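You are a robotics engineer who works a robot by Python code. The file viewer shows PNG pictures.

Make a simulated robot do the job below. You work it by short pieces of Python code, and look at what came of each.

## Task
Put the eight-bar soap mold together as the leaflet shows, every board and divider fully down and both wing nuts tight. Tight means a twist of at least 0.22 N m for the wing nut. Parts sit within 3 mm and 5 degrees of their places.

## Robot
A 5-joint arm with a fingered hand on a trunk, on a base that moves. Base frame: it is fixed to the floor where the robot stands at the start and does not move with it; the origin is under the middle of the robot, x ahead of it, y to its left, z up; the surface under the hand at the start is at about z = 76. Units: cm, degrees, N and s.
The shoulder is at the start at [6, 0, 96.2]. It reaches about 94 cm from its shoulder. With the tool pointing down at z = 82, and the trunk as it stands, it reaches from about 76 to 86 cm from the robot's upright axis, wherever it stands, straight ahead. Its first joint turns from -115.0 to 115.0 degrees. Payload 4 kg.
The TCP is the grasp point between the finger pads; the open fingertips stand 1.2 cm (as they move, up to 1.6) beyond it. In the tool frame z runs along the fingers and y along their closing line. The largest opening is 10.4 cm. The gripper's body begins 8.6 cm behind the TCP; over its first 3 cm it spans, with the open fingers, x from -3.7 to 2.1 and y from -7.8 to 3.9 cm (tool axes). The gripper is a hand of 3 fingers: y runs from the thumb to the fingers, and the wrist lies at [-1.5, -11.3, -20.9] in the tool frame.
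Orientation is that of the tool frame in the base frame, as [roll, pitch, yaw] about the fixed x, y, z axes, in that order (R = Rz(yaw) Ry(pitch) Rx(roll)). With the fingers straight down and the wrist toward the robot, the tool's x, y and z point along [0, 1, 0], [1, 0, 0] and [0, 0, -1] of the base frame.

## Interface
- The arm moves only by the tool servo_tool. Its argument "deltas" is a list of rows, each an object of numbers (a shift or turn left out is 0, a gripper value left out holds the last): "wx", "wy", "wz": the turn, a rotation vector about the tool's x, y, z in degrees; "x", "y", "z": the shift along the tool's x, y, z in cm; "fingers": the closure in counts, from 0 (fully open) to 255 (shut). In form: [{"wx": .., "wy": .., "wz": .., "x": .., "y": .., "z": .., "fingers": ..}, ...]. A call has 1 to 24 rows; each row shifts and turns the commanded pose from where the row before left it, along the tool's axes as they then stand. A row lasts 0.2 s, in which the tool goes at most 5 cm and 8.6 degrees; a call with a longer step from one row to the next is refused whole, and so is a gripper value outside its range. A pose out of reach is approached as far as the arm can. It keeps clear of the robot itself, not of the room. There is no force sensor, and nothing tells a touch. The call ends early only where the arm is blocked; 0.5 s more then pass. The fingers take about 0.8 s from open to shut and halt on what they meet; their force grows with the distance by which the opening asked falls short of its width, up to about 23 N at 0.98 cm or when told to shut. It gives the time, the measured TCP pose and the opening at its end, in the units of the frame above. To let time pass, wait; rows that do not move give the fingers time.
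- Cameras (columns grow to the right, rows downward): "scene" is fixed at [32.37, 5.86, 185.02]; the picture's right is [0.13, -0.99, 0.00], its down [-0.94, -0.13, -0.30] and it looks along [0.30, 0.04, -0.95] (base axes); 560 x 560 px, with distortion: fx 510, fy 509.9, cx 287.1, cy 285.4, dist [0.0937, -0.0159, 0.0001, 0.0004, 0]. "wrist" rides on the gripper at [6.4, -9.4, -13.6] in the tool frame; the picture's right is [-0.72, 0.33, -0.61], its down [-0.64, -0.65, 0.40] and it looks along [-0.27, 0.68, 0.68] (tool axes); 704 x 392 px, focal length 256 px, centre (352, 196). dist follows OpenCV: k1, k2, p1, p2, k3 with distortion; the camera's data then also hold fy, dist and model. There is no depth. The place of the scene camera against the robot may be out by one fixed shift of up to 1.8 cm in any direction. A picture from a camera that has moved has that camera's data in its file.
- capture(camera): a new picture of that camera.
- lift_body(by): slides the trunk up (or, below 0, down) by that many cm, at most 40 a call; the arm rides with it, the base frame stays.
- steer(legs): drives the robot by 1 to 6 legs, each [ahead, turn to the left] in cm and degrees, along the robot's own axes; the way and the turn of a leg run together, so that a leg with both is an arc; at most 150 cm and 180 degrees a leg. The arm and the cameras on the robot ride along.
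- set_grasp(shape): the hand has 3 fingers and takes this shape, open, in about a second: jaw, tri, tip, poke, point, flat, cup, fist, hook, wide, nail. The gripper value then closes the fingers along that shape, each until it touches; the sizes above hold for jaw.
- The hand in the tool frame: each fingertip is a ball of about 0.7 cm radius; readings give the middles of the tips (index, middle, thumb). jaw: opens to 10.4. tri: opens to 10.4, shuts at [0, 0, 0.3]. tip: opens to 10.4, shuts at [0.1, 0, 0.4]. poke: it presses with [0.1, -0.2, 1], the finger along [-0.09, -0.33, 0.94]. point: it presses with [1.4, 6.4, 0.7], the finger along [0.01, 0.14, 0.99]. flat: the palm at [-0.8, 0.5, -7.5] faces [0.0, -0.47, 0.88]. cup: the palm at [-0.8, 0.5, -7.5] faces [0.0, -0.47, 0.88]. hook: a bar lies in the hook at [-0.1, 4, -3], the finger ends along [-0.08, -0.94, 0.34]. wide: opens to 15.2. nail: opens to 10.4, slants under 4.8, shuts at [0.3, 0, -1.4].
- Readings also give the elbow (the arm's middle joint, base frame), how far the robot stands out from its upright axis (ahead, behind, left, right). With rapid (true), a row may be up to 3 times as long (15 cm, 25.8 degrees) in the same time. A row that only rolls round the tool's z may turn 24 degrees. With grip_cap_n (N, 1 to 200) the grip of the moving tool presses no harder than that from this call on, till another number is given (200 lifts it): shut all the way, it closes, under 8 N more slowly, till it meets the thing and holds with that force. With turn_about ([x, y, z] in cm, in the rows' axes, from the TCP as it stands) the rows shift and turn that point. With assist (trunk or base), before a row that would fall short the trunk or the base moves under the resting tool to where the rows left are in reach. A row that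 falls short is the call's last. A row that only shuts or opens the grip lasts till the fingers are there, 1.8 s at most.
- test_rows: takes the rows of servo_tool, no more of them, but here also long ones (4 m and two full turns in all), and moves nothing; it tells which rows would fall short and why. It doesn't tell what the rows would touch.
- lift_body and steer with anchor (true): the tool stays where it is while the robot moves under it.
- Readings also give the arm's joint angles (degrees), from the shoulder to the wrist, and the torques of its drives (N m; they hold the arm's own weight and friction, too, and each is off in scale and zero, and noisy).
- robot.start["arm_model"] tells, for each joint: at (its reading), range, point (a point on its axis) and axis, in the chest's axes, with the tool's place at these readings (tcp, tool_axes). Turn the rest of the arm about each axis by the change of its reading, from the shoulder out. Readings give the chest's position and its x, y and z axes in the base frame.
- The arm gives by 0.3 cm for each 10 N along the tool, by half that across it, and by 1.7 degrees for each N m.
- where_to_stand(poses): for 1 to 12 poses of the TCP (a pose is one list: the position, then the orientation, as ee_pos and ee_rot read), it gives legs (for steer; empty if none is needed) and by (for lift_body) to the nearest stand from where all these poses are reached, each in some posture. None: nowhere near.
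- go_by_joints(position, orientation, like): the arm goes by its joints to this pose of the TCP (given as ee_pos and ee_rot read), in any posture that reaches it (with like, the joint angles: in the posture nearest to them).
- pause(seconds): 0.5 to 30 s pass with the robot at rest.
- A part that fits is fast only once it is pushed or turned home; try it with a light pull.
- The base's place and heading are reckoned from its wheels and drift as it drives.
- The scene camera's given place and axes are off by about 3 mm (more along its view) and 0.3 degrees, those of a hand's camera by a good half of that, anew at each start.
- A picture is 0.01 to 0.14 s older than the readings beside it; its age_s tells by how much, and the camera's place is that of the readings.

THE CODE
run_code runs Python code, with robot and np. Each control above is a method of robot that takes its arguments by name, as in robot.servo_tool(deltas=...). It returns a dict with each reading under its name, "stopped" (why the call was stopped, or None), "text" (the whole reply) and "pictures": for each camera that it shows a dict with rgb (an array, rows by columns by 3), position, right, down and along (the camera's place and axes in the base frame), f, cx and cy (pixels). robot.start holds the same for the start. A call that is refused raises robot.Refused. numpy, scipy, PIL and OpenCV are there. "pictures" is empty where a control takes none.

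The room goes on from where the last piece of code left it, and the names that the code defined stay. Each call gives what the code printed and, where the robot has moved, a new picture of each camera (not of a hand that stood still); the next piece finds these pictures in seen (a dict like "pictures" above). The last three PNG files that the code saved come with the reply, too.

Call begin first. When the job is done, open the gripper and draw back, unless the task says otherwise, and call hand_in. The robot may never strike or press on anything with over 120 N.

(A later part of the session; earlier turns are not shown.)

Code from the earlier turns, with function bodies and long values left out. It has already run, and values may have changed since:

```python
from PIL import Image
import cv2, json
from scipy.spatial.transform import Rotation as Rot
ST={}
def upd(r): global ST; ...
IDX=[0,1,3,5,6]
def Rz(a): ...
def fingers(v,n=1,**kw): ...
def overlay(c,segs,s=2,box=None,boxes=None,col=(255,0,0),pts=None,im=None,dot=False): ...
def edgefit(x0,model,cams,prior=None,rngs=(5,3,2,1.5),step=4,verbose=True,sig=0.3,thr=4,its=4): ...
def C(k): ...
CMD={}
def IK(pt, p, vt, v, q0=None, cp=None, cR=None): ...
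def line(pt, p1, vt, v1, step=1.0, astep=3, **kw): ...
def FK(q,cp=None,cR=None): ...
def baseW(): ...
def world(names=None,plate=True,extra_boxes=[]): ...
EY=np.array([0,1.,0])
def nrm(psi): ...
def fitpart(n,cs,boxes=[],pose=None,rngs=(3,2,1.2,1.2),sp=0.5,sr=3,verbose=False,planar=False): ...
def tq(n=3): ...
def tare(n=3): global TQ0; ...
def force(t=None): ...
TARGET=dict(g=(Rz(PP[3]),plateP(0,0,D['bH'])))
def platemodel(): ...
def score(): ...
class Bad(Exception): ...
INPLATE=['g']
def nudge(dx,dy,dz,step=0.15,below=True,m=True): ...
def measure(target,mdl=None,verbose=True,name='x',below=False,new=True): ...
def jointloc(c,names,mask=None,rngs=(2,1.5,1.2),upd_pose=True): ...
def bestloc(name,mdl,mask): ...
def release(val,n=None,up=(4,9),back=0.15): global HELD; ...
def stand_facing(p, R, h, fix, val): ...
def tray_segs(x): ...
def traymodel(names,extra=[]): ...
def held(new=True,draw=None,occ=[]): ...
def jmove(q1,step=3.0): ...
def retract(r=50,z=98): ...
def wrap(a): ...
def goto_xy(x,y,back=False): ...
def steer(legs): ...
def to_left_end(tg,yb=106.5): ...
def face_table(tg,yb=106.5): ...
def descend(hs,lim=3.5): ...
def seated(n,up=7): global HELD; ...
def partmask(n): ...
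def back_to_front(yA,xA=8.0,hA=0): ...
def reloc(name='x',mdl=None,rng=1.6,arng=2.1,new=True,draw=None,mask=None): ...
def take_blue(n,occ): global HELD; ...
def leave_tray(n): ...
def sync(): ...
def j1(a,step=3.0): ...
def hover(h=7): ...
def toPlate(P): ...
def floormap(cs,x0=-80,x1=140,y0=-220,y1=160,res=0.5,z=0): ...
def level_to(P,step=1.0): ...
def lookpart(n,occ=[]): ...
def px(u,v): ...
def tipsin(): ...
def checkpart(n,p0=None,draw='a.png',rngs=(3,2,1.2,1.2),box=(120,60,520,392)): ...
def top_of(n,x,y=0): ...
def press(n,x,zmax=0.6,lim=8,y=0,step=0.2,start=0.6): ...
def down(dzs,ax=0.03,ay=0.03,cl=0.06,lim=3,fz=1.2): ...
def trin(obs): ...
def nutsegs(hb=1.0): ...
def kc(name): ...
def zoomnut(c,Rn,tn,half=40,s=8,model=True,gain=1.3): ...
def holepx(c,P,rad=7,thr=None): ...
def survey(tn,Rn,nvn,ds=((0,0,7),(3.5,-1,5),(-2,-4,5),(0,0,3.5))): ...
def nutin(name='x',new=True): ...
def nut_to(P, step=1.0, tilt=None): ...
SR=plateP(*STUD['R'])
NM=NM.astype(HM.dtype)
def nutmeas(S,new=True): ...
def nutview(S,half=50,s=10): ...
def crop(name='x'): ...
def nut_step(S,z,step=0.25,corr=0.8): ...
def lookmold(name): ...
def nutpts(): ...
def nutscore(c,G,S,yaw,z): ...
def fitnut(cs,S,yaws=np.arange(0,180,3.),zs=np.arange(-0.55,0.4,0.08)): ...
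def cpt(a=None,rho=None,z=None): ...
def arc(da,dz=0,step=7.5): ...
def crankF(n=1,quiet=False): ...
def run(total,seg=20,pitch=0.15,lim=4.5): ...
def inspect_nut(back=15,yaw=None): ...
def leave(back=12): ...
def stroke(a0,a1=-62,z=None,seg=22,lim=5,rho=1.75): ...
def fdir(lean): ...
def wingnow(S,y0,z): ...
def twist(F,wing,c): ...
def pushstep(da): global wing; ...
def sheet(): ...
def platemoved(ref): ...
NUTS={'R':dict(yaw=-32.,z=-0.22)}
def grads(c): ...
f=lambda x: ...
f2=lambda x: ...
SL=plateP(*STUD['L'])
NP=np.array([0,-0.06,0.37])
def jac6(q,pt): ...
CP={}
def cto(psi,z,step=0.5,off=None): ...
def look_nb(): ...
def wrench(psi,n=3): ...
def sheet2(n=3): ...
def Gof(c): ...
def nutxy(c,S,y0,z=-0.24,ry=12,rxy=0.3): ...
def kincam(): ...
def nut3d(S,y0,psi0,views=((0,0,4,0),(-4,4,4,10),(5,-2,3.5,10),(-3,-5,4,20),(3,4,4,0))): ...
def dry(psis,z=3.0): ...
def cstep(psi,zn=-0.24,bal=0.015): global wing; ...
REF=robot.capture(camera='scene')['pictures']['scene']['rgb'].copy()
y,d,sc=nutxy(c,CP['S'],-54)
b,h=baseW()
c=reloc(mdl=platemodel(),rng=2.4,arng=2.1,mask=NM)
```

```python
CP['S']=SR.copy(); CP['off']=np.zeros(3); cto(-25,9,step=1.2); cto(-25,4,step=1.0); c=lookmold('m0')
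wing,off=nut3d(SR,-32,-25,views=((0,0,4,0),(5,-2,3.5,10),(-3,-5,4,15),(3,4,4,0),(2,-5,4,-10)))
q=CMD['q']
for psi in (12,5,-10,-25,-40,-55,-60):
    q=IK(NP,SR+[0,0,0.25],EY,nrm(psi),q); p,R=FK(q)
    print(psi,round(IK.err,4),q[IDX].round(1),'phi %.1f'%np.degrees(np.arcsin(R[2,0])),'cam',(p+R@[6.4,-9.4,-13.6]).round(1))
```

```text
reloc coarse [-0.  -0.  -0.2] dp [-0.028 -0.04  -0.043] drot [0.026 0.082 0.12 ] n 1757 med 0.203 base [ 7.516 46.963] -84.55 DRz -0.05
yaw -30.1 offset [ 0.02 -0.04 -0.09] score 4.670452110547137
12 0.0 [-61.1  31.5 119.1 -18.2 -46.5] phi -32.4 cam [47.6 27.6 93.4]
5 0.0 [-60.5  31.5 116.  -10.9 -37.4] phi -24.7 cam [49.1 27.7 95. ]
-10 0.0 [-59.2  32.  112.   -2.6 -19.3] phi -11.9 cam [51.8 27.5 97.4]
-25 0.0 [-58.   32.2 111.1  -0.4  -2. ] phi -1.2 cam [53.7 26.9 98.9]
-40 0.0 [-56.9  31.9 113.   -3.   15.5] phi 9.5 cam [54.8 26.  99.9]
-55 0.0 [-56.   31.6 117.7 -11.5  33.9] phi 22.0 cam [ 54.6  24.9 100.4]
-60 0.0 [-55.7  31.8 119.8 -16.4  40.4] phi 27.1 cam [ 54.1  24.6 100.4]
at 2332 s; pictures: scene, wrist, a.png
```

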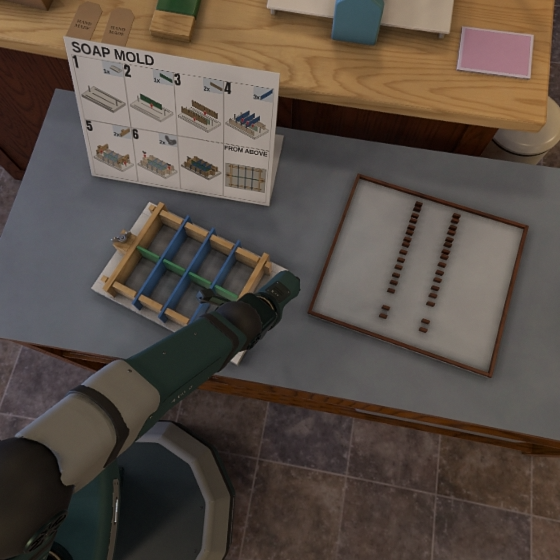

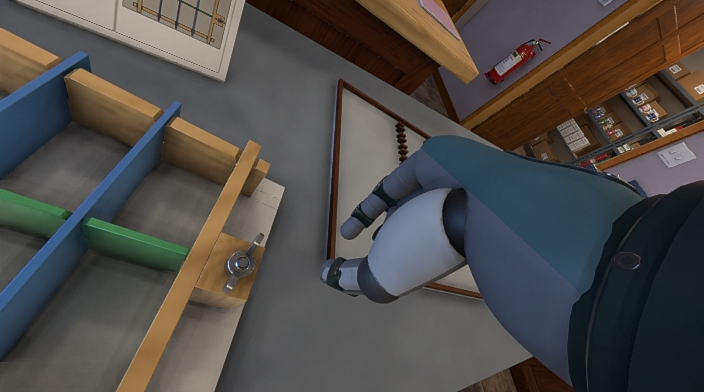

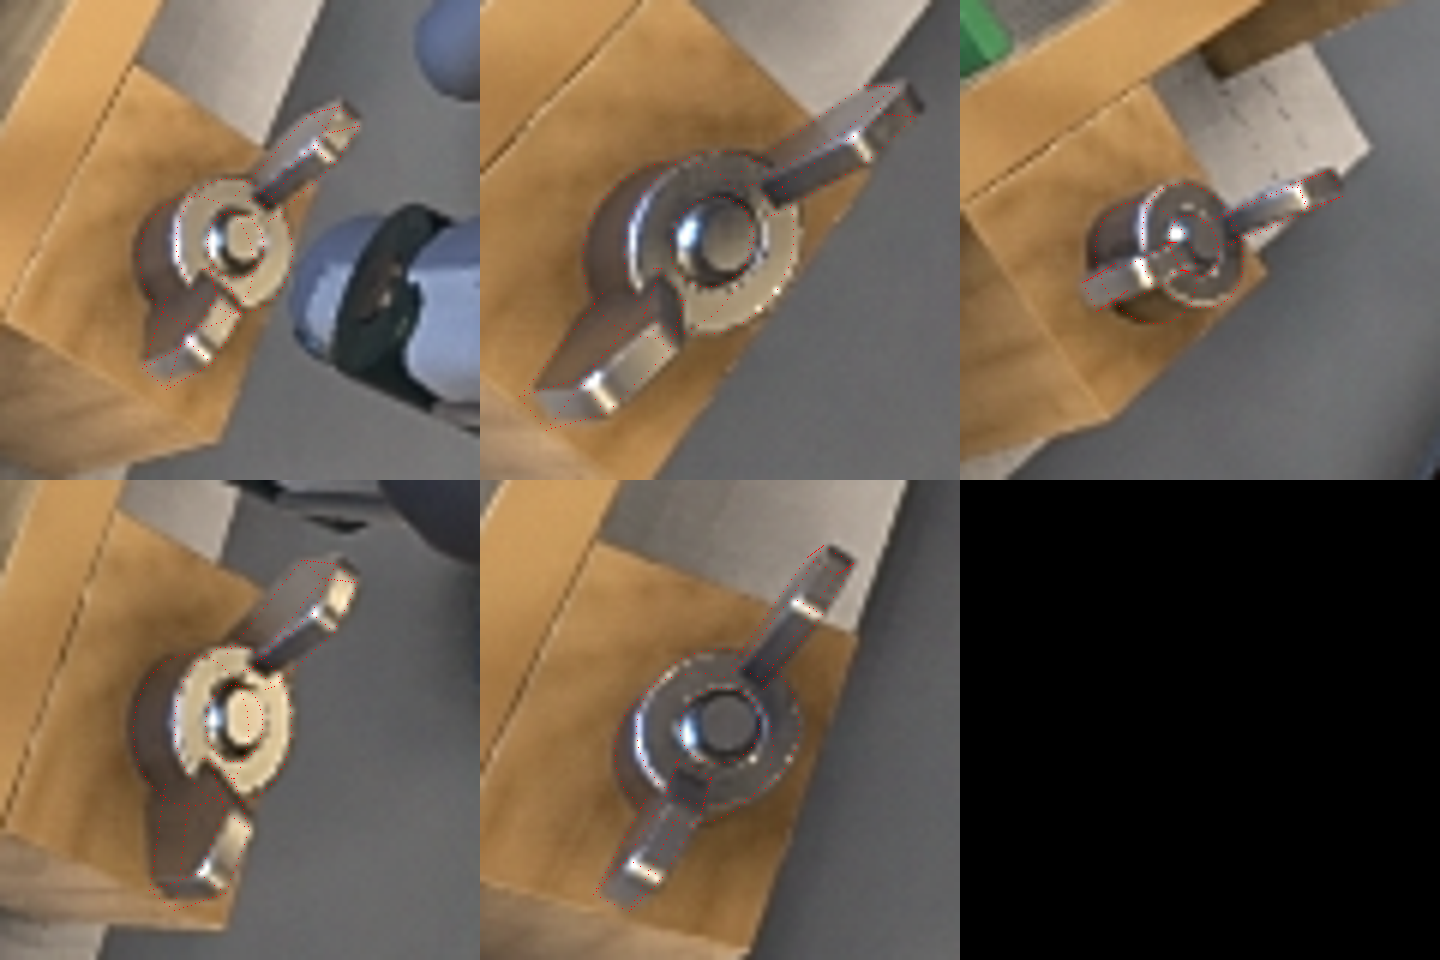

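```python
CP['S']=SR+off; CP['off']=np.zeros(3)
BASE=dry([8,0,-8,-16,-24,-32,-40,-48,-55,-62])
cto(12,3.0); REF=robot.capture(camera='scene')['pictures']['scene']['rgb'].copy()
cto(12,1.6); tare(1)
for z in (1.1,0.65,0.25):
    cto(12,z,step=0.3); F=force(tq(1)); print(z,F,ST['tips'][[0,2]].tolist()); assert np.linalg.norm(F)<3
ims=[]; CL=[]
for psi in (4,-2,-8,-14,-20,-26):
    t,F=cstep(psi,bal=0.008)
    if np.linalg.norm(F[:2])>7 or t>0.38: break
sheet2()
```

```text
[[  8.      0.143 -16.307  -5.513  -0.653  -0.047]
 [  0.      0.143 -16.593  -5.733  -0.607  -0.057]
 [ -8.      0.127 -16.883  -5.817  -0.563  -0.047]
 [-16.      0.1   -17.01   -5.877  -0.567  -0.06 ]
 [-24.      0.11  -17.11   -5.9    -0.567  -0.057]
 [-32.      0.117 -16.837  -5.86   -0.577  -0.07 ]
 [-40.      0.133 -16.703  -5.85   -0.6    -0.06 ]
 [-48.      0.093 -16.57   -5.647  -0.627  -0.067]
 [-55.      0.12  -16.243  -5.543  -0.653  -0.077]
 [-62.      0.123 -16.07   -5.24   -0.707  -0.08 ]]
1.1 [ 0.68  -0.363 -0.796] [[0.02, 1.74, 0.38], [-0.07, -1.87, 0.27]]
0.65 [ 0.437 -0.219 -0.402] [[0.02, 1.74, 0.38], [-0.07, -1.87, 0.27]]
0.25 [ 0.54  -0.177 -0.448] [[0.02, 1.74, 0.38], [-0.07, -1.87, 0.27]]
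psi 4 phi -24 wing -30.0 twist 0.002 F [ 0.9 -1.2 -1.3] dJ7 0.032 nutxy [-0.06  0.17] | index az -1 r 1.85 z 0.23 thumb az 11 r 1.68 z 0.32 [[0.02, 1.74, 0.38], [-0.05, -1.77, 0.32]]
psi -2 phi -18 wing -36.4 twist 0.046 F [-1.  -3.3 -0.8] dJ7 0.174 nutxy [0.21 0.05] | index az -4 r 1.60 z 0.23 thumb az 2 r 1.93 z 0.25 [[0.02, 1.74, 0.38], [-0.07, -1.78, 0.39]]
psi -8 phi -14 wing -36.5 twist 0.173 F [-3.1 -8.  -1.4] dJ7 0.483 nutxy [ 0.22 -0.05] | index az -8 r 1.58 z 0.24 thumb az -7 r 2.01 z 0.34 [[0.02, 1.74, 0.38], [-0.05, -1.85, 0.29]]
at 2387 s; pictures: scene, wrist, a.png
```

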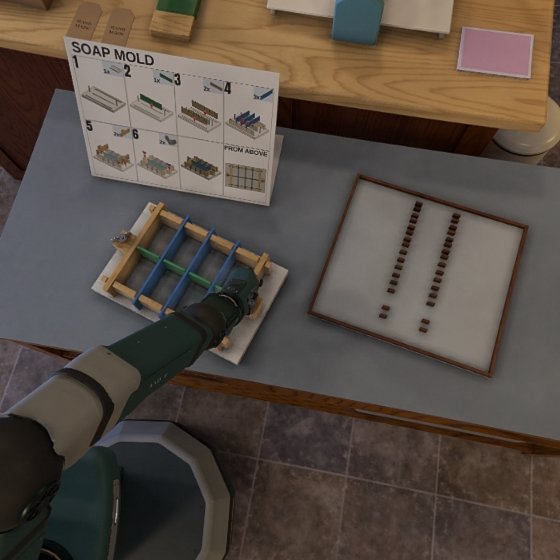

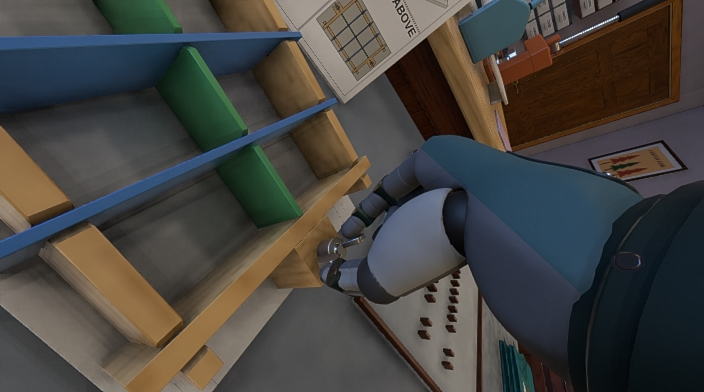

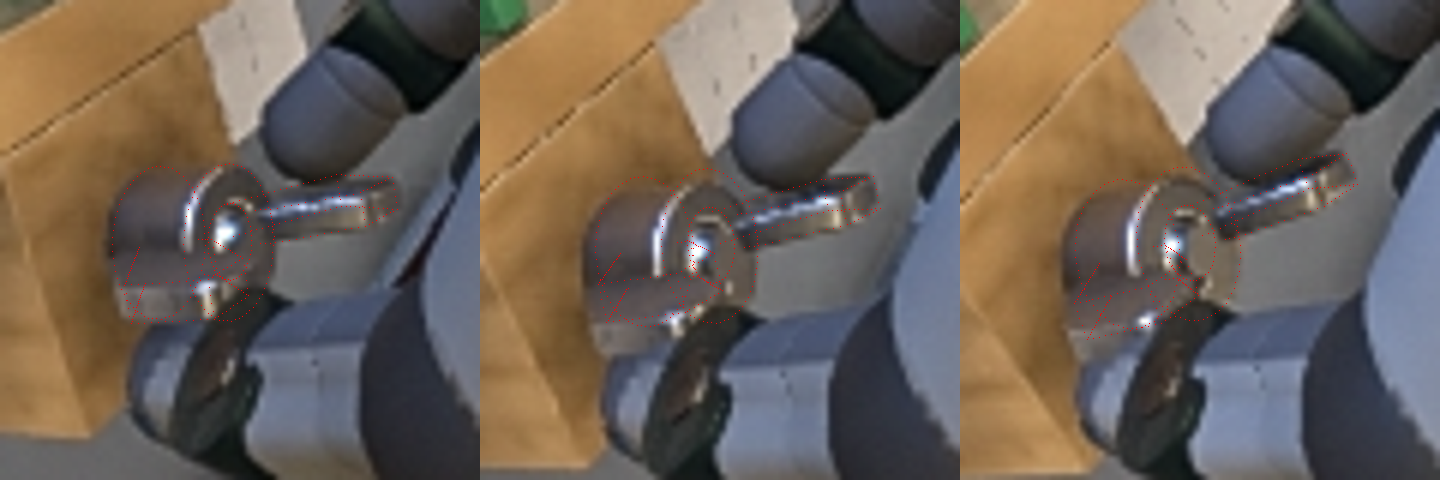

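```python
print(CP['off']); CP['off']=np.array([-0.05,-0.14,0]); cto(-8,0.25); F,t,d=wrench(-8); print(F,t)
wing=-30
for psi in (-12,-17,-22,-27):
    t,F=cstep(psi,bal=0.008)
    if np.linalg.norm(F[:2])>7 or t>0.38: break
sheet2(); print(CP)
```

```text
[-0.026 -0.1    0.   ]
[-3.691 -7.299 -1.075] 0.20489687629651332
psi -12 phi -11 wing -35.5 twist 0.097 F [ 1.8  0.5 -2.6] dJ7 0.027 nutxy [-0.05 -0.05] | index az -13 r 1.68 z 0.28 thumb az -3 r 1.68 z 0.44 [[0.06, 1.6, 0.33], [-0.21, -1.74, 0.22]]
psi -17 phi -7 wing -42.2 twist 0.195 F [ 2.8  4.7 -3.5] dJ7 -0.050 nutxy [ 0.19 -0.08] | index az -19 r 1.46 z 0.28 thumb az -4 r 1.90 z 0.41 [[0.06, 1.6, 0.33], [-0.34, -1.71, 0.25]]
psi -22 phi -3 wing -36.3 twist 0.233 F [ 1.8  3.3 -3.2] dJ7 0.061 nutxy [-0.13 -0.02] | index az -21 r 1.80 z 0.29 thumb az -3 r 1.82 z 0.33 [[0.06, 1.6, 0.33], [-0.56, -1.92, 0.32]]
psi -27 phi 0 wing -38.7 twist 0.275 F [ 3.2  3.8 -1.9] dJ7 0.042 nutxy [-0.11 -0.01] | index az -25 r 1.78 z 0.29 thumb az -9 r 1.83 z 0.30 [[0.06, 1.6, 0.33], [-0.56, -1.92, 0.32]]
{'S': array([59.395, 16.846, 84.684]), 'psi': -27, 'z': 0.25, 'off': array([ 0.026, -0.042,  0.   ])}
at 2401 s; pictures: scene, wrist, a.png
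```

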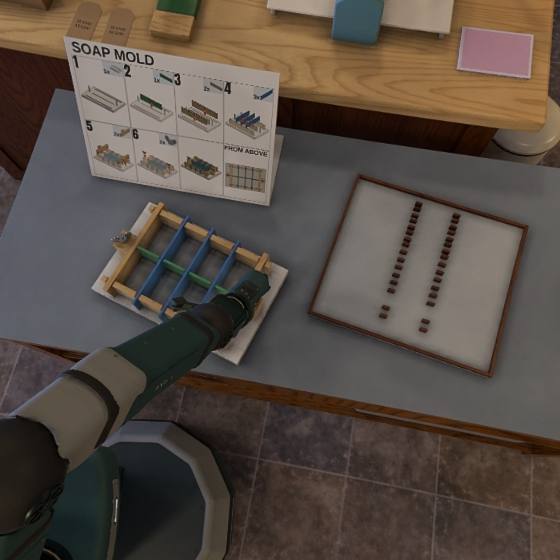

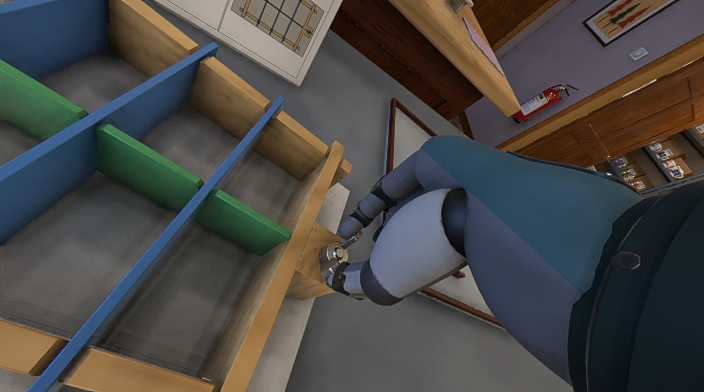

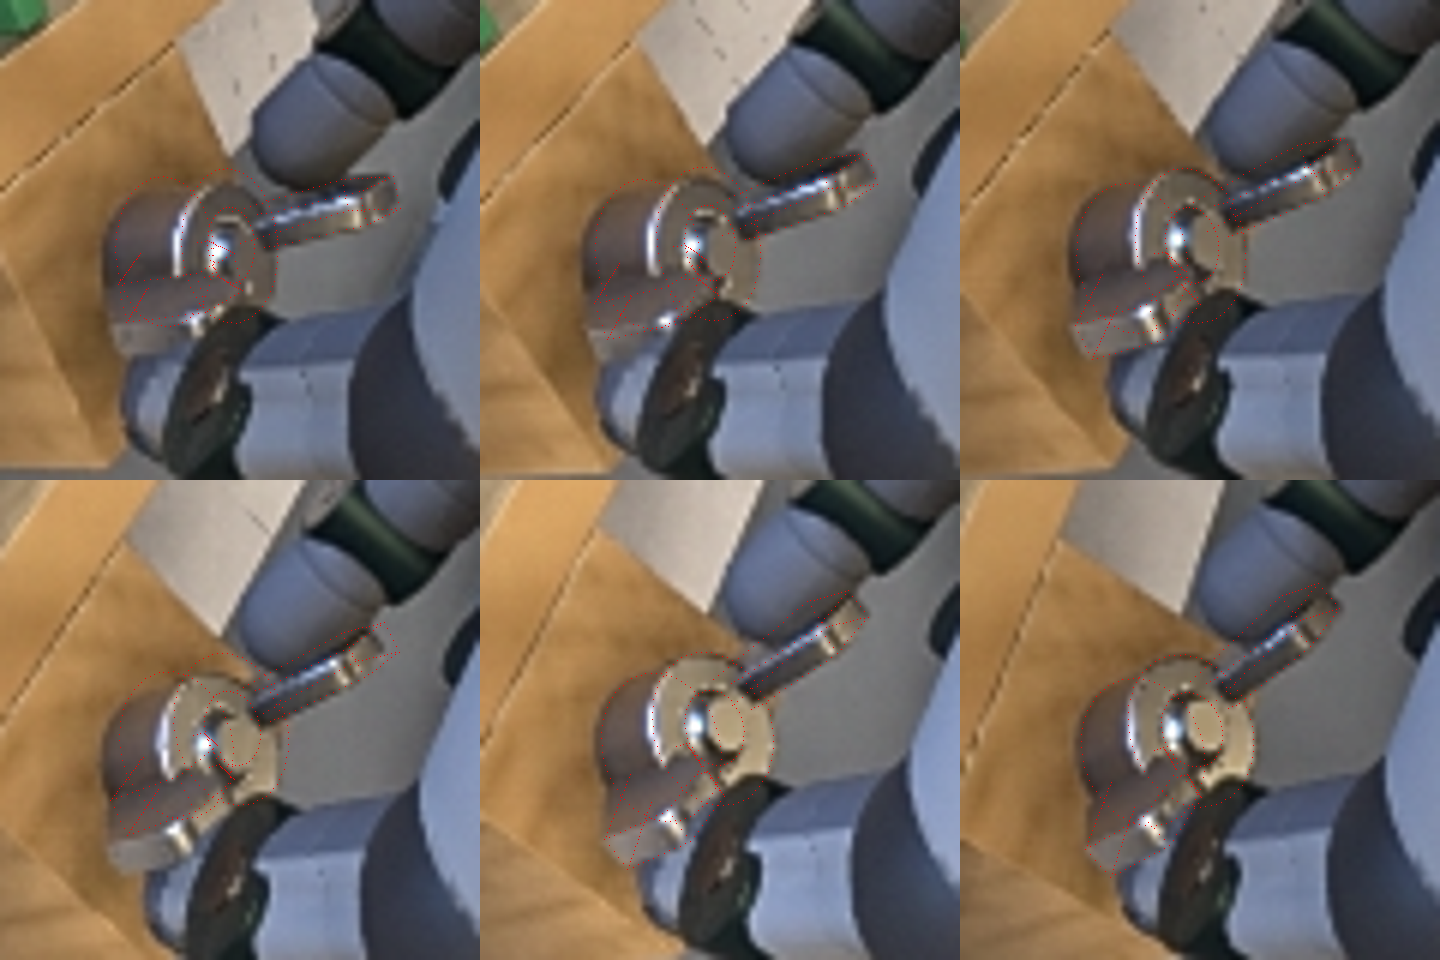

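```python
for psi in (-32,-37,-42,-47,-52):
    t,F=cstep(psi,bal=0.006)
    if np.linalg.norm(F[:2])>7.5 or t>0.39: break
sheet2(); print(CP)
for i in range(3):
    F,t,d=wrench(CP['psi']); print('rest',F.round(1),round(t,3),d.round(2))
```

```text
psi -32 phi 4 wing -43.0 twist 0.309 F [ 3.4  3.9 -2. ] dJ7 0.070 nutxy [-0.16  0.02] | index az -23 r 1.94 z 0.20 thumb az -14 r 1.69 z 0.28 [[0.26, 1.66, 0.44], [-0.57, -1.86, 0.3]]
psi -37 phi 7 wing -46.4 twist 0.343 F [ 3.3  3.9 -1.8] dJ7 0.107 nutxy [-0.15  0.02] | index az -26 r 1.93 z 0.21 thumb az -16 r 1.79 z 0.19 [[0.26, 1.66, 0.44], [-0.74, -1.91, 0.34]]
psi -42 phi 11 wing -50.5 twist 0.356 F [ 3.1  3.6 -2. ] dJ7 0.142 nutxy [-0.15  0.05] | index az -31 r 1.95 z 0.23 thumb az -21 r 1.77 z 0.14 [[0.26, 1.66, 0.44], [-0.74, -1.91, 0.34]]
psi -47 phi 15 wing -53.9 twist 0.414 F [ 3.6  2.1 -2.2] dJ7 0.209 nutxy [-0.19  0.12] | index az -35 r 2.02 z 0.25 thumb az -22 r 1.75 z 0.09 [[0.26, 1.66, 0.44], [-0.89, -1.9, 0.3]]
{'S': array([59.395, 16.846, 84.684]), 'psi': -47, 'z': 0.25, 'off': array([0.107, 0.039, 0.   ])}
rest [ 3.6  2.  -2.3] 0.41 [ 2.3  -0.9   0.45  0.12  0.21]
rest [ 3.6  2.  -2.2] 0.411 [ 2.3  -0.87  0.48  0.12  0.21]
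rest [ 3.6  2.  -2.3] 0.406 [ 2.29 -0.89  0.46  0.12  0.21]
at 2418 s; pictures: scene, wrist, a.png
```

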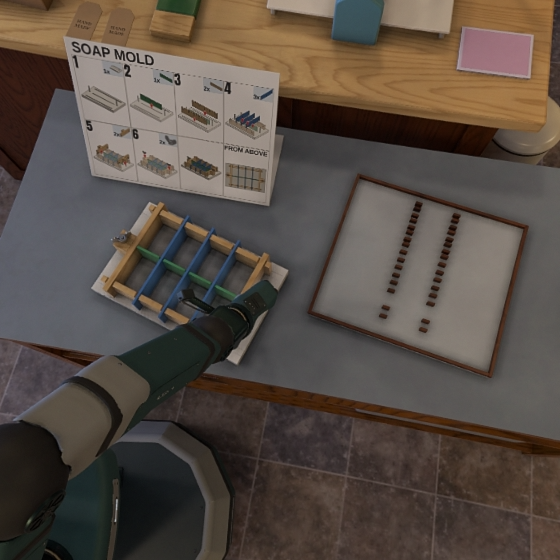

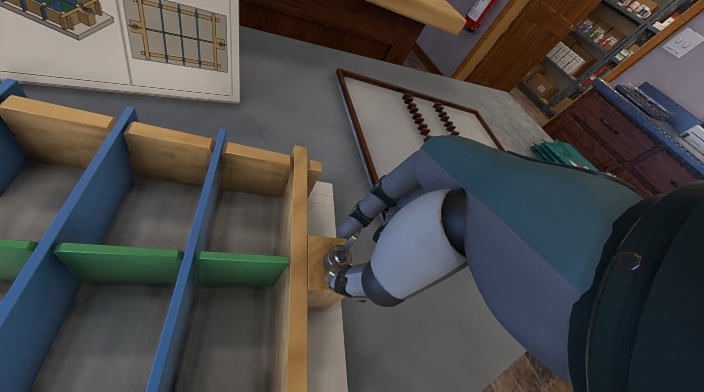

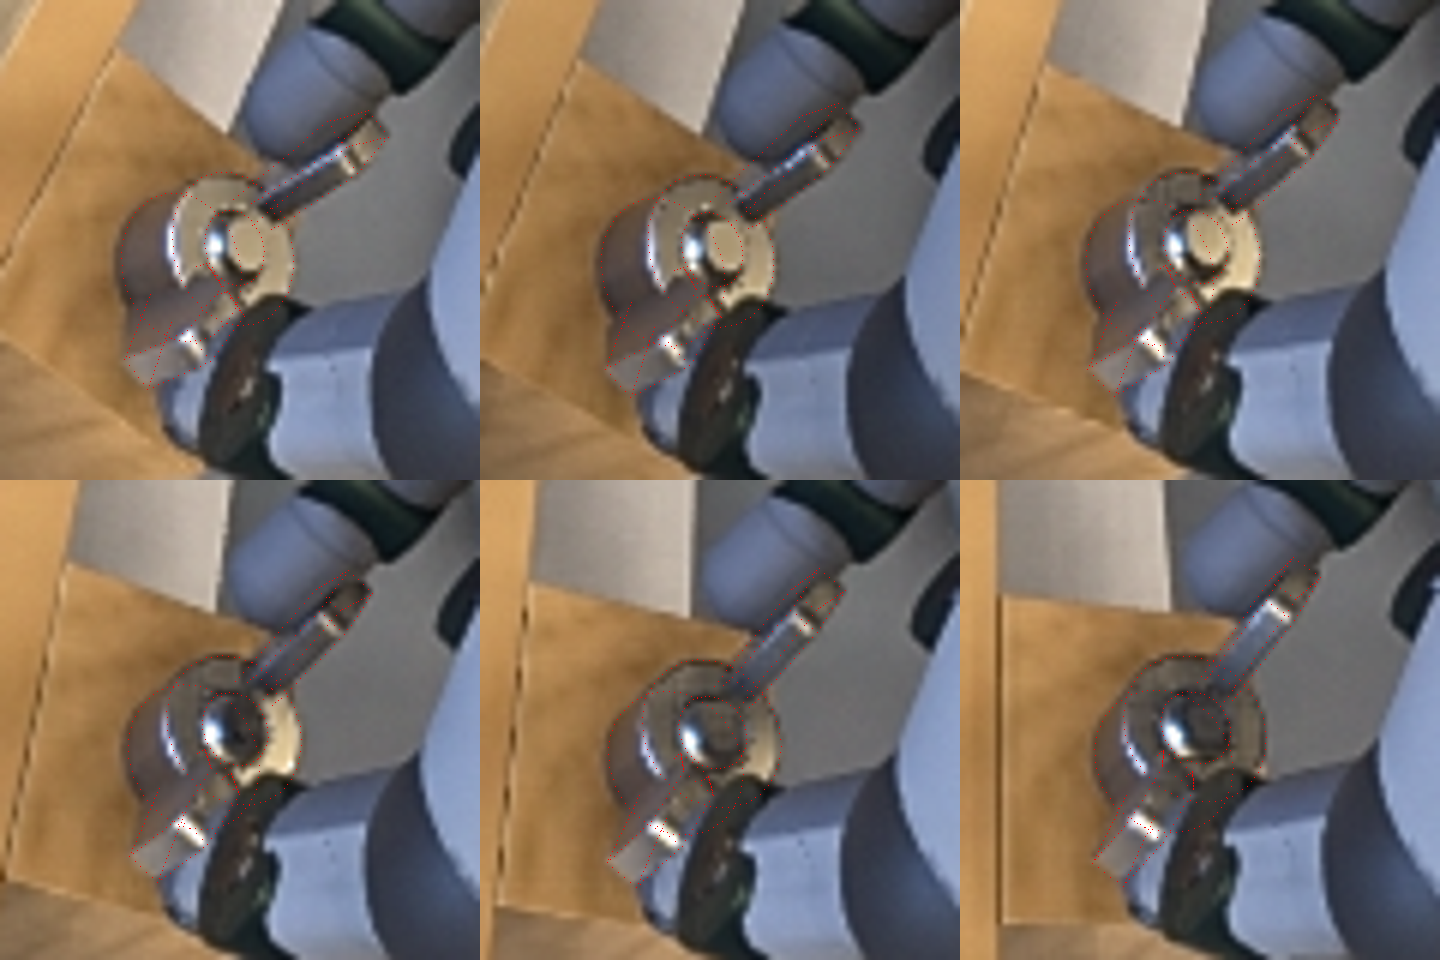

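```python
cto(-35,0.25); CP['off']=np.zeros(3); cto(-12,0.25); print(ST['tips'][[0,2]].tolist(),wrench(-12)); cto(-12,3.0); cto(12,3.0); print(platemoved(REF))
cto(-15,4); y,o=nut3d(SR,-54,-25,views=((0,0,4,10),(5,-2,3.5,10),(-3,-5,4,15),(3,4,4,0),(2,-5,4,-10))); NUTS['R']={'yaw':y,'z':-0.24}
```

```text
[[0.03, 1.63, 0.45], [0.05, -1.96, 0.29]] (array([ 0.481, -0.294, -0.648]), np.float64(0.01835043124708597), array([-0.017, -0.447,  0.27 , -0.008,  0.017]))
[array([-0.01,  0.  ], dtype=float32), array([-0.05, -0.02], dtype=float32), array([0.01, 0.  ], dtype=float32)]
yaw -52.9 offset [ 0.11 -0.   -0.26] score 4.931805102131607
at 2443 s; pictures: scene, wrist, a.png
```

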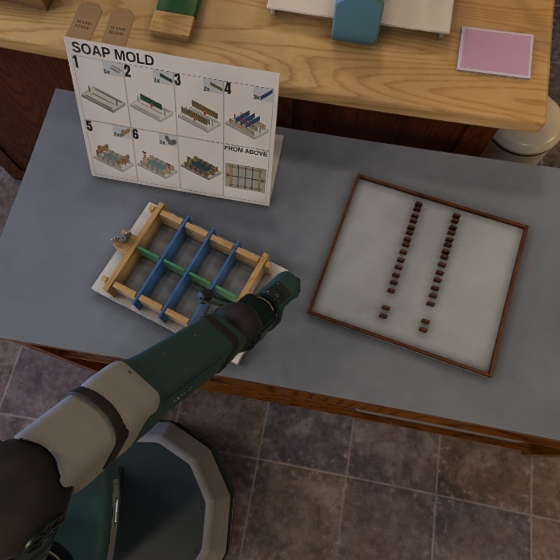

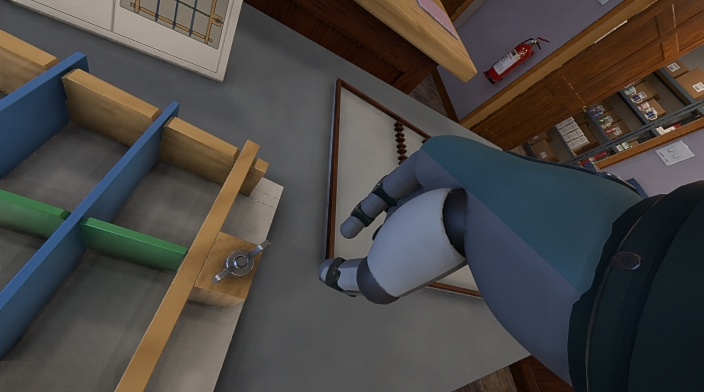

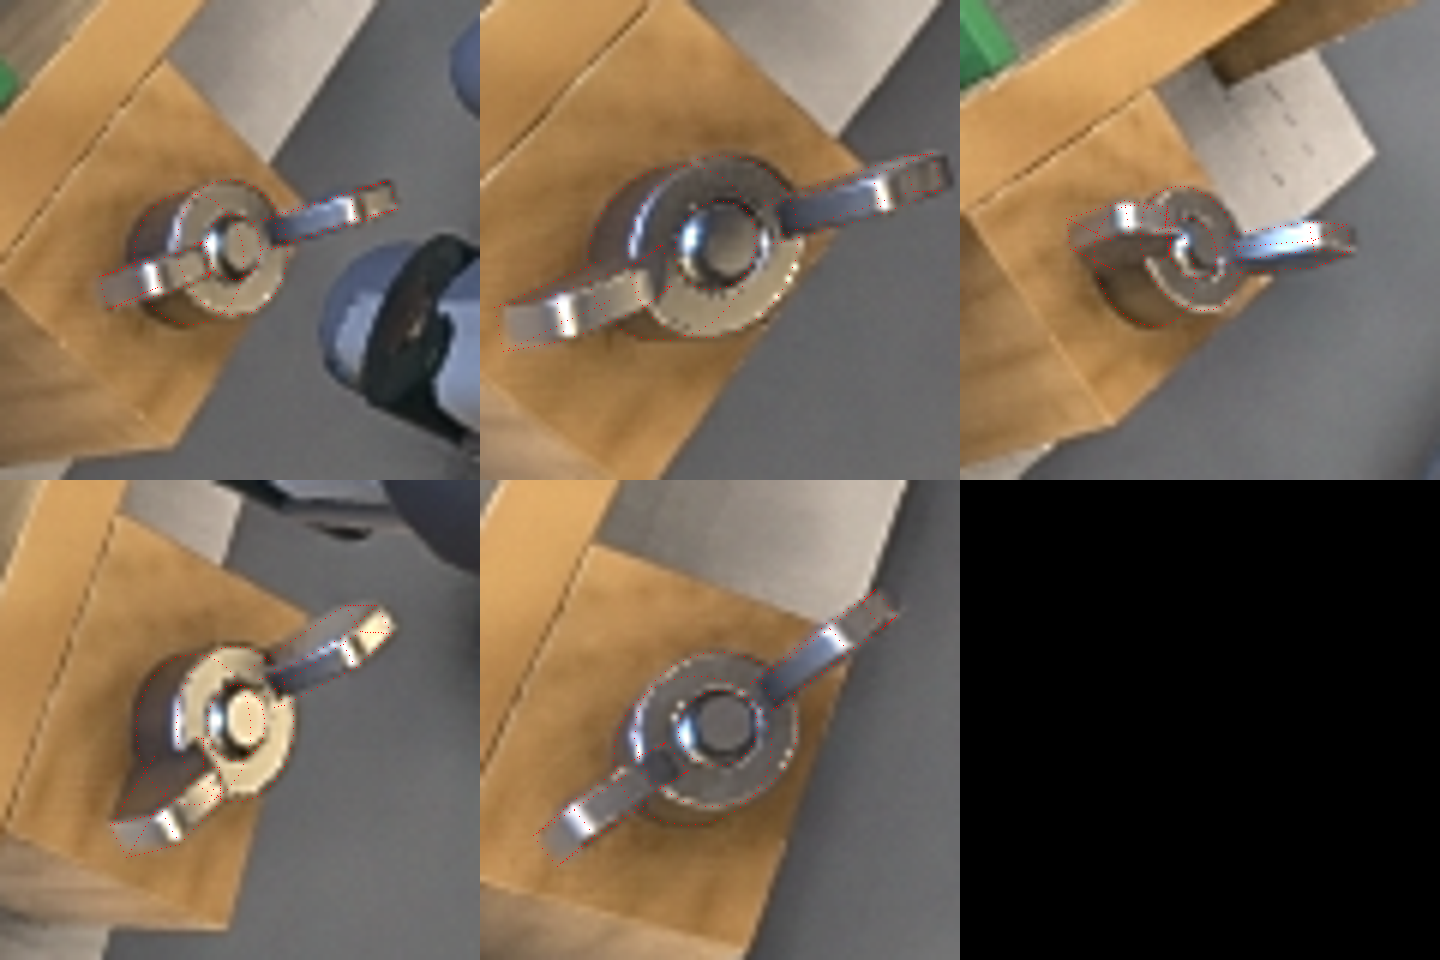

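```python
line(NP,SR+[0,0,9],EY,nrm(-25),step=1.2)
for P in (np.array([60.,22,94]),np.array([62.,27,97])):
    line(NP,P,EY,nrm(-22),step=1.2); c=lookmold('fin')
    for n in INPLATE:
        try:
            names=[k for k in INPLATE if k!=n]; mdl=world(names); best=None
            for h in (0,0.3,0.6):
                pose,x=fitpart(n,[dict(c,kind=n[0],mask=NM)],mdl[2],pose=(TARGET[n][0],TARGET[n][1]+[0,0,h]),rngs=(3,2,1.2,1.2),sp=0.4,sr=1.5); sc=score()
                if best is None or sc>best[0]: best=(sc,pose,len(edgefit.rs[0]))
            pose=best[1]; R0,t0=TARGET[n]
            print(n,'off',(R0.T@(pose[1]-t0)).round(2),'rot',np.degrees(Rot.from_matrix(R0.T@pose[0]).as_rotvec()).round(1),best[2],'end heights',[round((pose[1]+pose[0]@[s*11.1,0,0])[2]-t0[2],2) for s in (1,-1)])
        except Exception as e: print(n,'err',e)
m=platemodel(); overlay(c,m[0],3.5,box=(0,60,420,392),boxes=m[2],dot=True).save('a.png')
```

```text
reloc coarse [-0.05  0.1   0.  ] dp [-0.058 -0.112  0.225] drot [ 0.235  0.109 -0.056] n 1949 med 0.213 base [ 7.482 46.902] -84.6 DRz 0.02
g off [-0.03 -0.04  0.01] rot [-0.6 -0.1  0. ] 255 end heights [np.float64(0.03), np.float64(-0.01)]
s1 off [-0.05  0.09  0.18] rot [-0.3  0.5 -0.5] 215 end heights [np.float64(0.08), np.float64(0.29)]
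s2 off [-0.12 -0.01  0.8 ] rot [-0.8 -2.7  0.2] 231 end heights [np.float64(1.32), np.float64(0.28)]
b3 off [0.09 0.01 0.03] rot [-0.5 -0.2  0. ] 268 end heights [np.float64(0.07), np.float64(-0.02)]
b2 off [ 0.06  0.05 -0.05] rot [-0.1 -0.5 -0. ] 240 end heights [np.float64(0.05), np.float64(-0.15)]
b1 off [-0.04  0.01 -0.03] rot [-1.7 -0.7 -0.1] 229 end heights [np.float64(0.1), np.float64(-0.17)]
e2 off [ 0.16  0.19 -0.26] rot [-2.2 -0.6 -0.3] 184 end heights [np.float64(-0.15), np.float64(-0.37)]
e1 off [-0.13  0.04 -0.1 ] rot [ 0.3  0.3 -0. ] 202 end heights [np.float64(-0.16), np.float64(-0.05)]
reloc coarse [-0.  -0.2 -0.2] dp [-0.056 -0.034 -0.005] drot [ 0.263 -0.222 -0.066] n 1676 med 0.163 base [ 7.449 46.931] -84.67 DRz -0.05
g off [-0.02 -0.04  0.01] rot [-0.6 -0.1  0. ] 177 end heights [np.float64(0.04), np.float64(-0.01)]
s1 off [-0.02 -0.03  0.04] rot [-0.6  0.  -0.1] 142 end heights [np.float64(0.03), np.float64(0.04)]
s2 off [-0.03 -0.05  0.07] rot [-2.9 -0.1  0. ] 236 end heights [np.float64(0.08), np.float64(0.05)]
b3 off [0.04 0.05 0.17] rot [-0.6  0.2 -0.1] 212 end heights [np.float64(0.13), np.float64(0.2)]
b2 off [0.1  0.08 0.88] rot [-1.  0. -0.] 289 end heights [np.float64(0.87), np.float64(0.88)]
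b1 off [ 0.04 -0.    0.07] rot [ 2.1 -0.1  0.2] 229 end heights [np.float64(0.09), np.float64(0.04)]
e2 off [ 0.12  0.12 -0.19] rot [ 0.  -0.1 -0.1] 273 end heights [np.float64(-0.16), np.float64(-0.21)]
e1 off [-0.07 -0.02  0.04] rot [0.3 0.4 0.1] 95 end heights [np.float64(-0.04), np.float64(0.11)]
at 2449 s; pictures: scene, wrist, a.png
```

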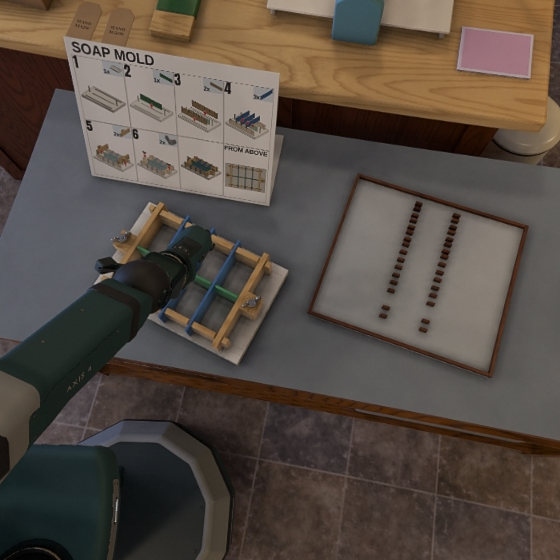

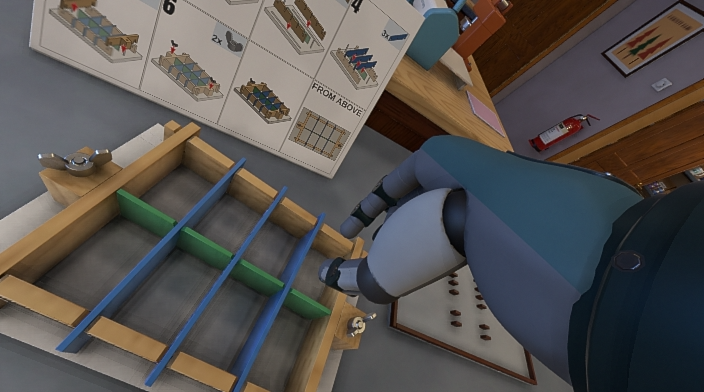

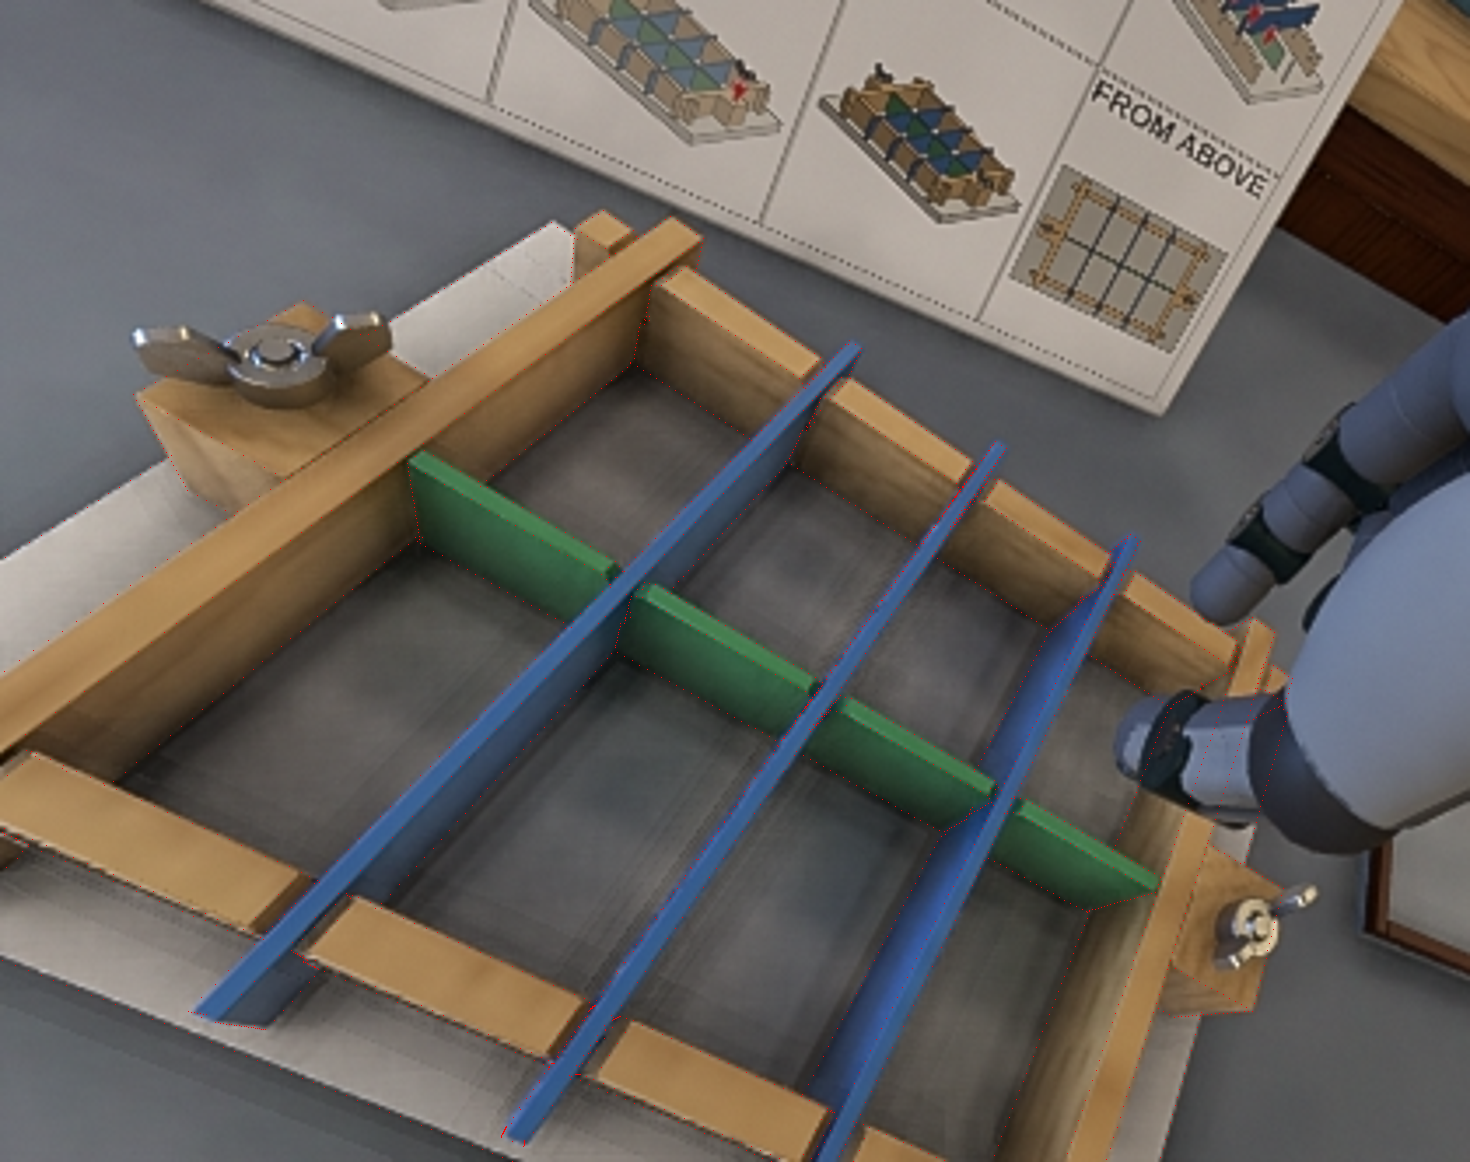

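```python
cs=[c]
for P,psi in (([60.,22,94],-22),([66.,24,93],-12),([56.,24,93],-10),([66.,33,97],-25)):
    line(NP,np.array(P),EY,nrm(psi),step=1.2)
    try: cs.append(lookmold('fin'))
    except Bad as e: print(e)
for n in INPLATE:
    names=[k for k in INPLATE if k!=n]; mdl=world(names); res=[]
    for h in (0,0.3,0.6):
        pose,x=fitpart(n,[dict(c,kind=n[0],mask=NM) for c in cs],mdl[2],pose=(TARGET[n][0],TARGET[n][1]+[0,0,h]),rngs=(3,2,1.2,1.2),sp=0.4,sr=1.5)
        res.append((sum((np.abs(r)<0.3).sum() for r in edgefit.rs),pose))
    sc,pose=max(res,key=lambda a:a[0]); R0,t0=TARGET[n]
    print(n,'off',(R0.T@(pose[1]-t0)).round(2),'rot',np.degrees(Rot.from_matrix(R0.T@pose[0]).as_rotvec()).round(1),[int(a[0]) for a in res],'end heights',[float(round((pose[1]+pose[0]@[s*11.1,0,0])[2]-t0[2],2)) for s in (1,-1)])
Image.fromarray(np.vstack([np.hstack([cv2.resize(np.clip(c['rgb'][40:,:420]*1.25,0,255).astype(np.uint8),None,fx=1.8,fy=1.8,interpolation=cv2.INTER_CUBIC) for c in cs[i:i+2]]) for i in (1,3)])).save('a.png')
```

```text
reloc coarse [ 0.2  -0.05  0.  ] dp [-0.033 -0.013  0.032] drot [ 0.312  0.164 -0.148] n 1941 med 0.17 base [ 7.48  47.054] -84.82 DRz -0.02
reloc coarse [-0.1 -0.   0. ] dp [-0.047  0.057 -0.005] drot [ 0.118 -0.213  0.144] n 1870 med 0.153 base [ 7.376 46.964] -84.67 DRz -0.03
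reloc coarse [-0.15 -0.    0.  ] dp [ 0.158 -0.031  0.008] drot [0.23  0.075 0.104] n 1872 med 0.212 base [ 7.492 46.844] -84.57 DRz 0.03
reloc coarse [ 0.05 -0.2   0.2 ] dp [-0.156 -0.007  0.106] drot [ 0.28   0.032 -0.074] n 1160 med 0.145 base [ 7.354 46.913] -84.64 DRz 0.06
g off [-0.01 -0.06 -0.05] rot [-0.  -0.1  0. ] [598, 598, 601] end heights [-0.03, -0.07]
s1 off [-0.02 -0.08 -0.03] rot [-0.8 -0.2  0.1] [530, 532, 531] end heights [0.01, -0.06]
s2 off [-0.01 -0.04 -0.03] rot [ 0.4 -0.3  0. ] [510, 511, 510] end heights [0.02, -0.08]
b3 off [0.08 0.01 0.02] rot [-0.5 -0.2  0. ] [872, 872, 870] end heights [0.06, -0.01]
b2 off [0.04 0.04 0.05] rot [-0. -0.  0.] [923, 923, 921] end heights [0.06, 0.04]
b1 off [ 0.05  0.01 -0.01] rot [ 0.2 -0.1  0.2] [1062, 1063, 1065] end heights [0.01, -0.03]
e2 off [0.05 0.03 0.02] rot [ 0.3  0.  -0. ] [976, 977, 980] end heights [0.01, 0.03]
e1 off [-0.07  0.02 -0.05] rot [ 0.5  0.3 -0. ] [392, 412, 412] end heights [-0.11, 0.01]
at 2460 s; pictures: scene, wrist, a.png
```

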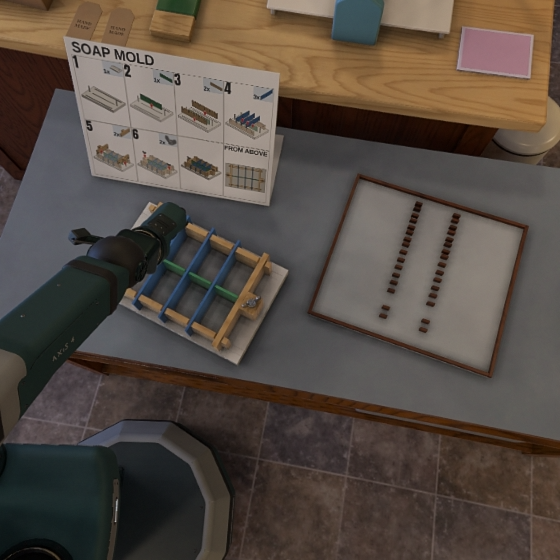

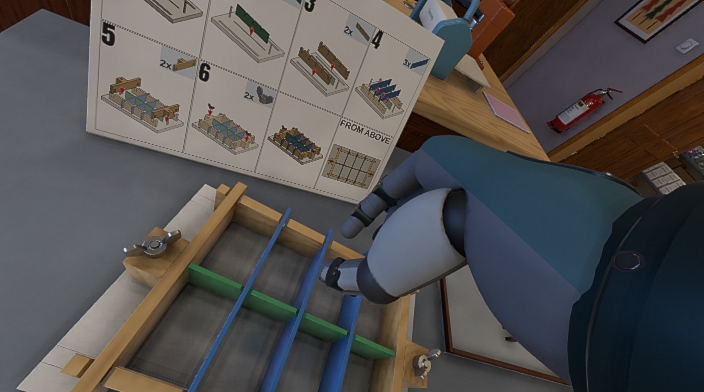

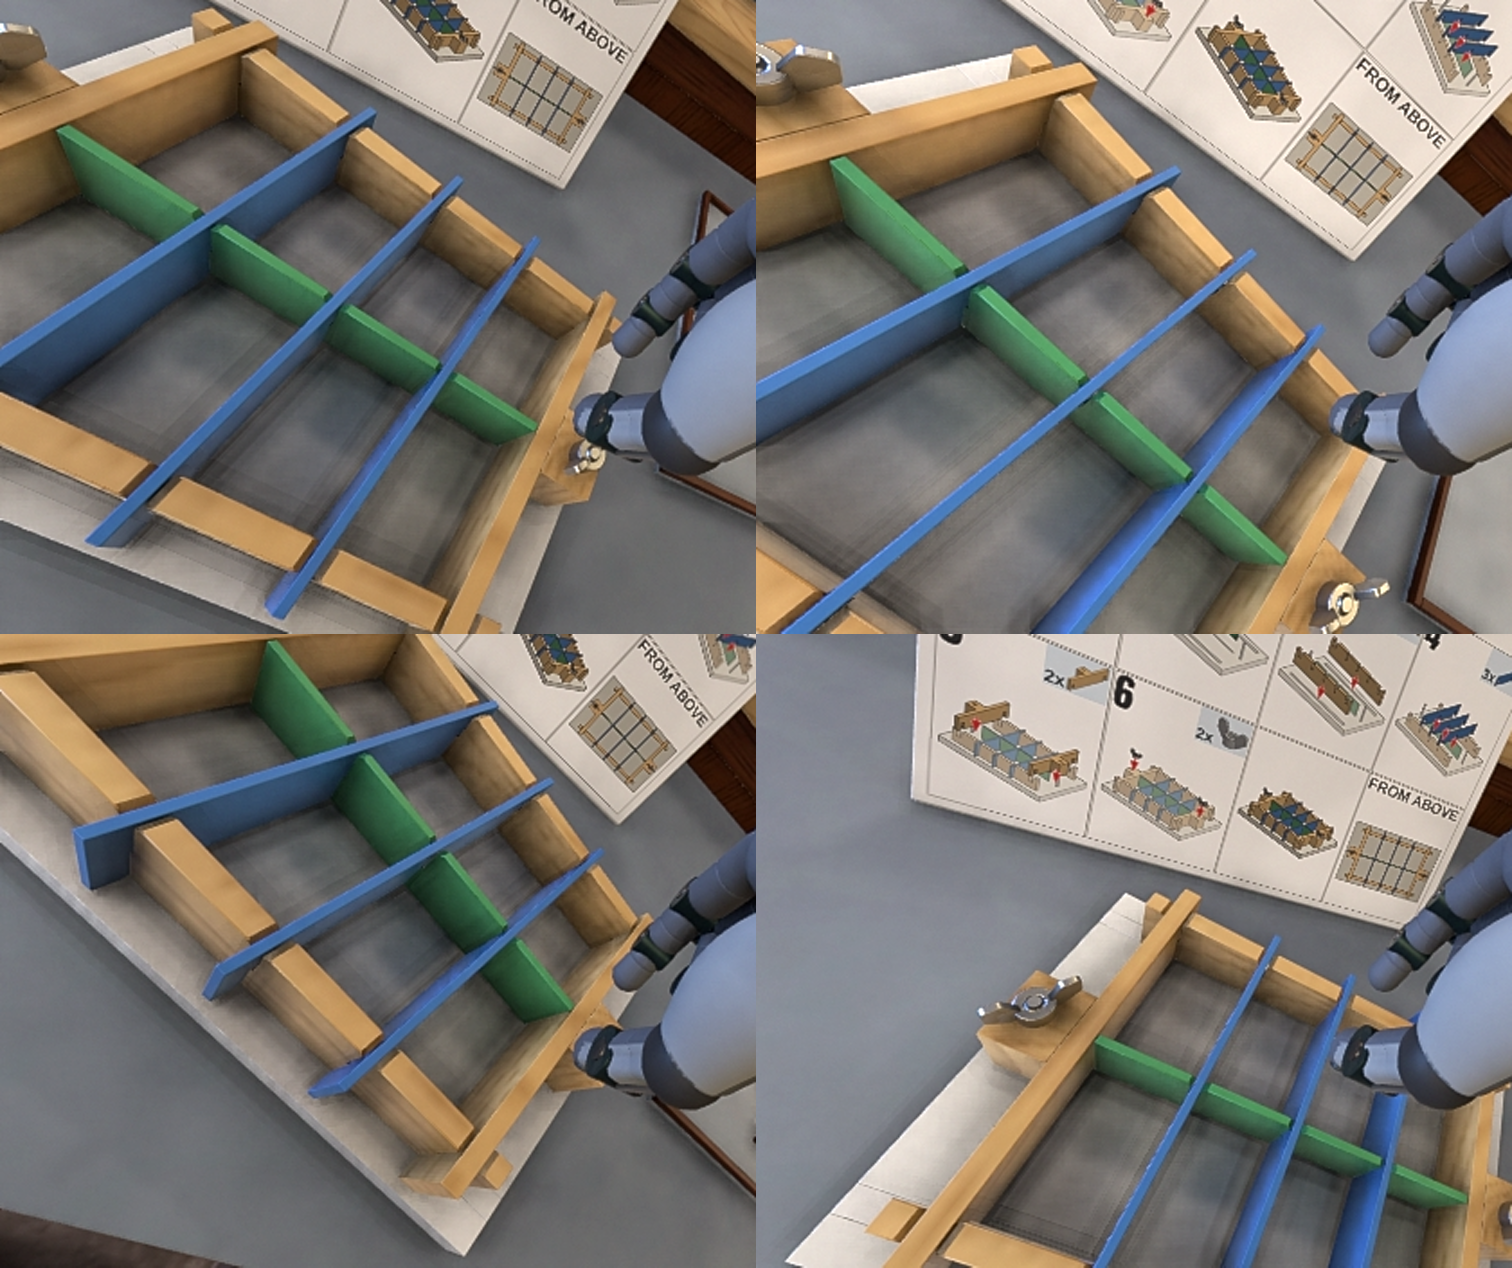

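```python
print('left nut',nutxy(cs[-1],SL,-54,rxy=0.36))
line(NP,np.array([58.,27,102]),EY,nrm(-20),step=1.5); fingers(0,3,grip_cap_n=200); retract(r=46,z=104); j1(-15)
upd(robot.pause(seconds=2)); print(ST['w'],FK(CMD['q'])[0])
a=robot.start['pictures']['scene']['rgb']; b=robot.capture(camera='scene')['pictures']['scene']['rgb']
Image.fromarray(cv2.resize(np.hstack([a[:420],b[:420]]),None,fx=1.5,fy=1.5,interpolation=cv2.INTER_CUBIC)).save('a.png')
```

```text
left nut (np.float64(-54.59706178007983), array([-0.037, -0.017]), np.float64(5.203022061801594))
10.21 [ 25.351  -1.441 103.871]
at 2474 s; pictures: scene, wrist, a.png
```

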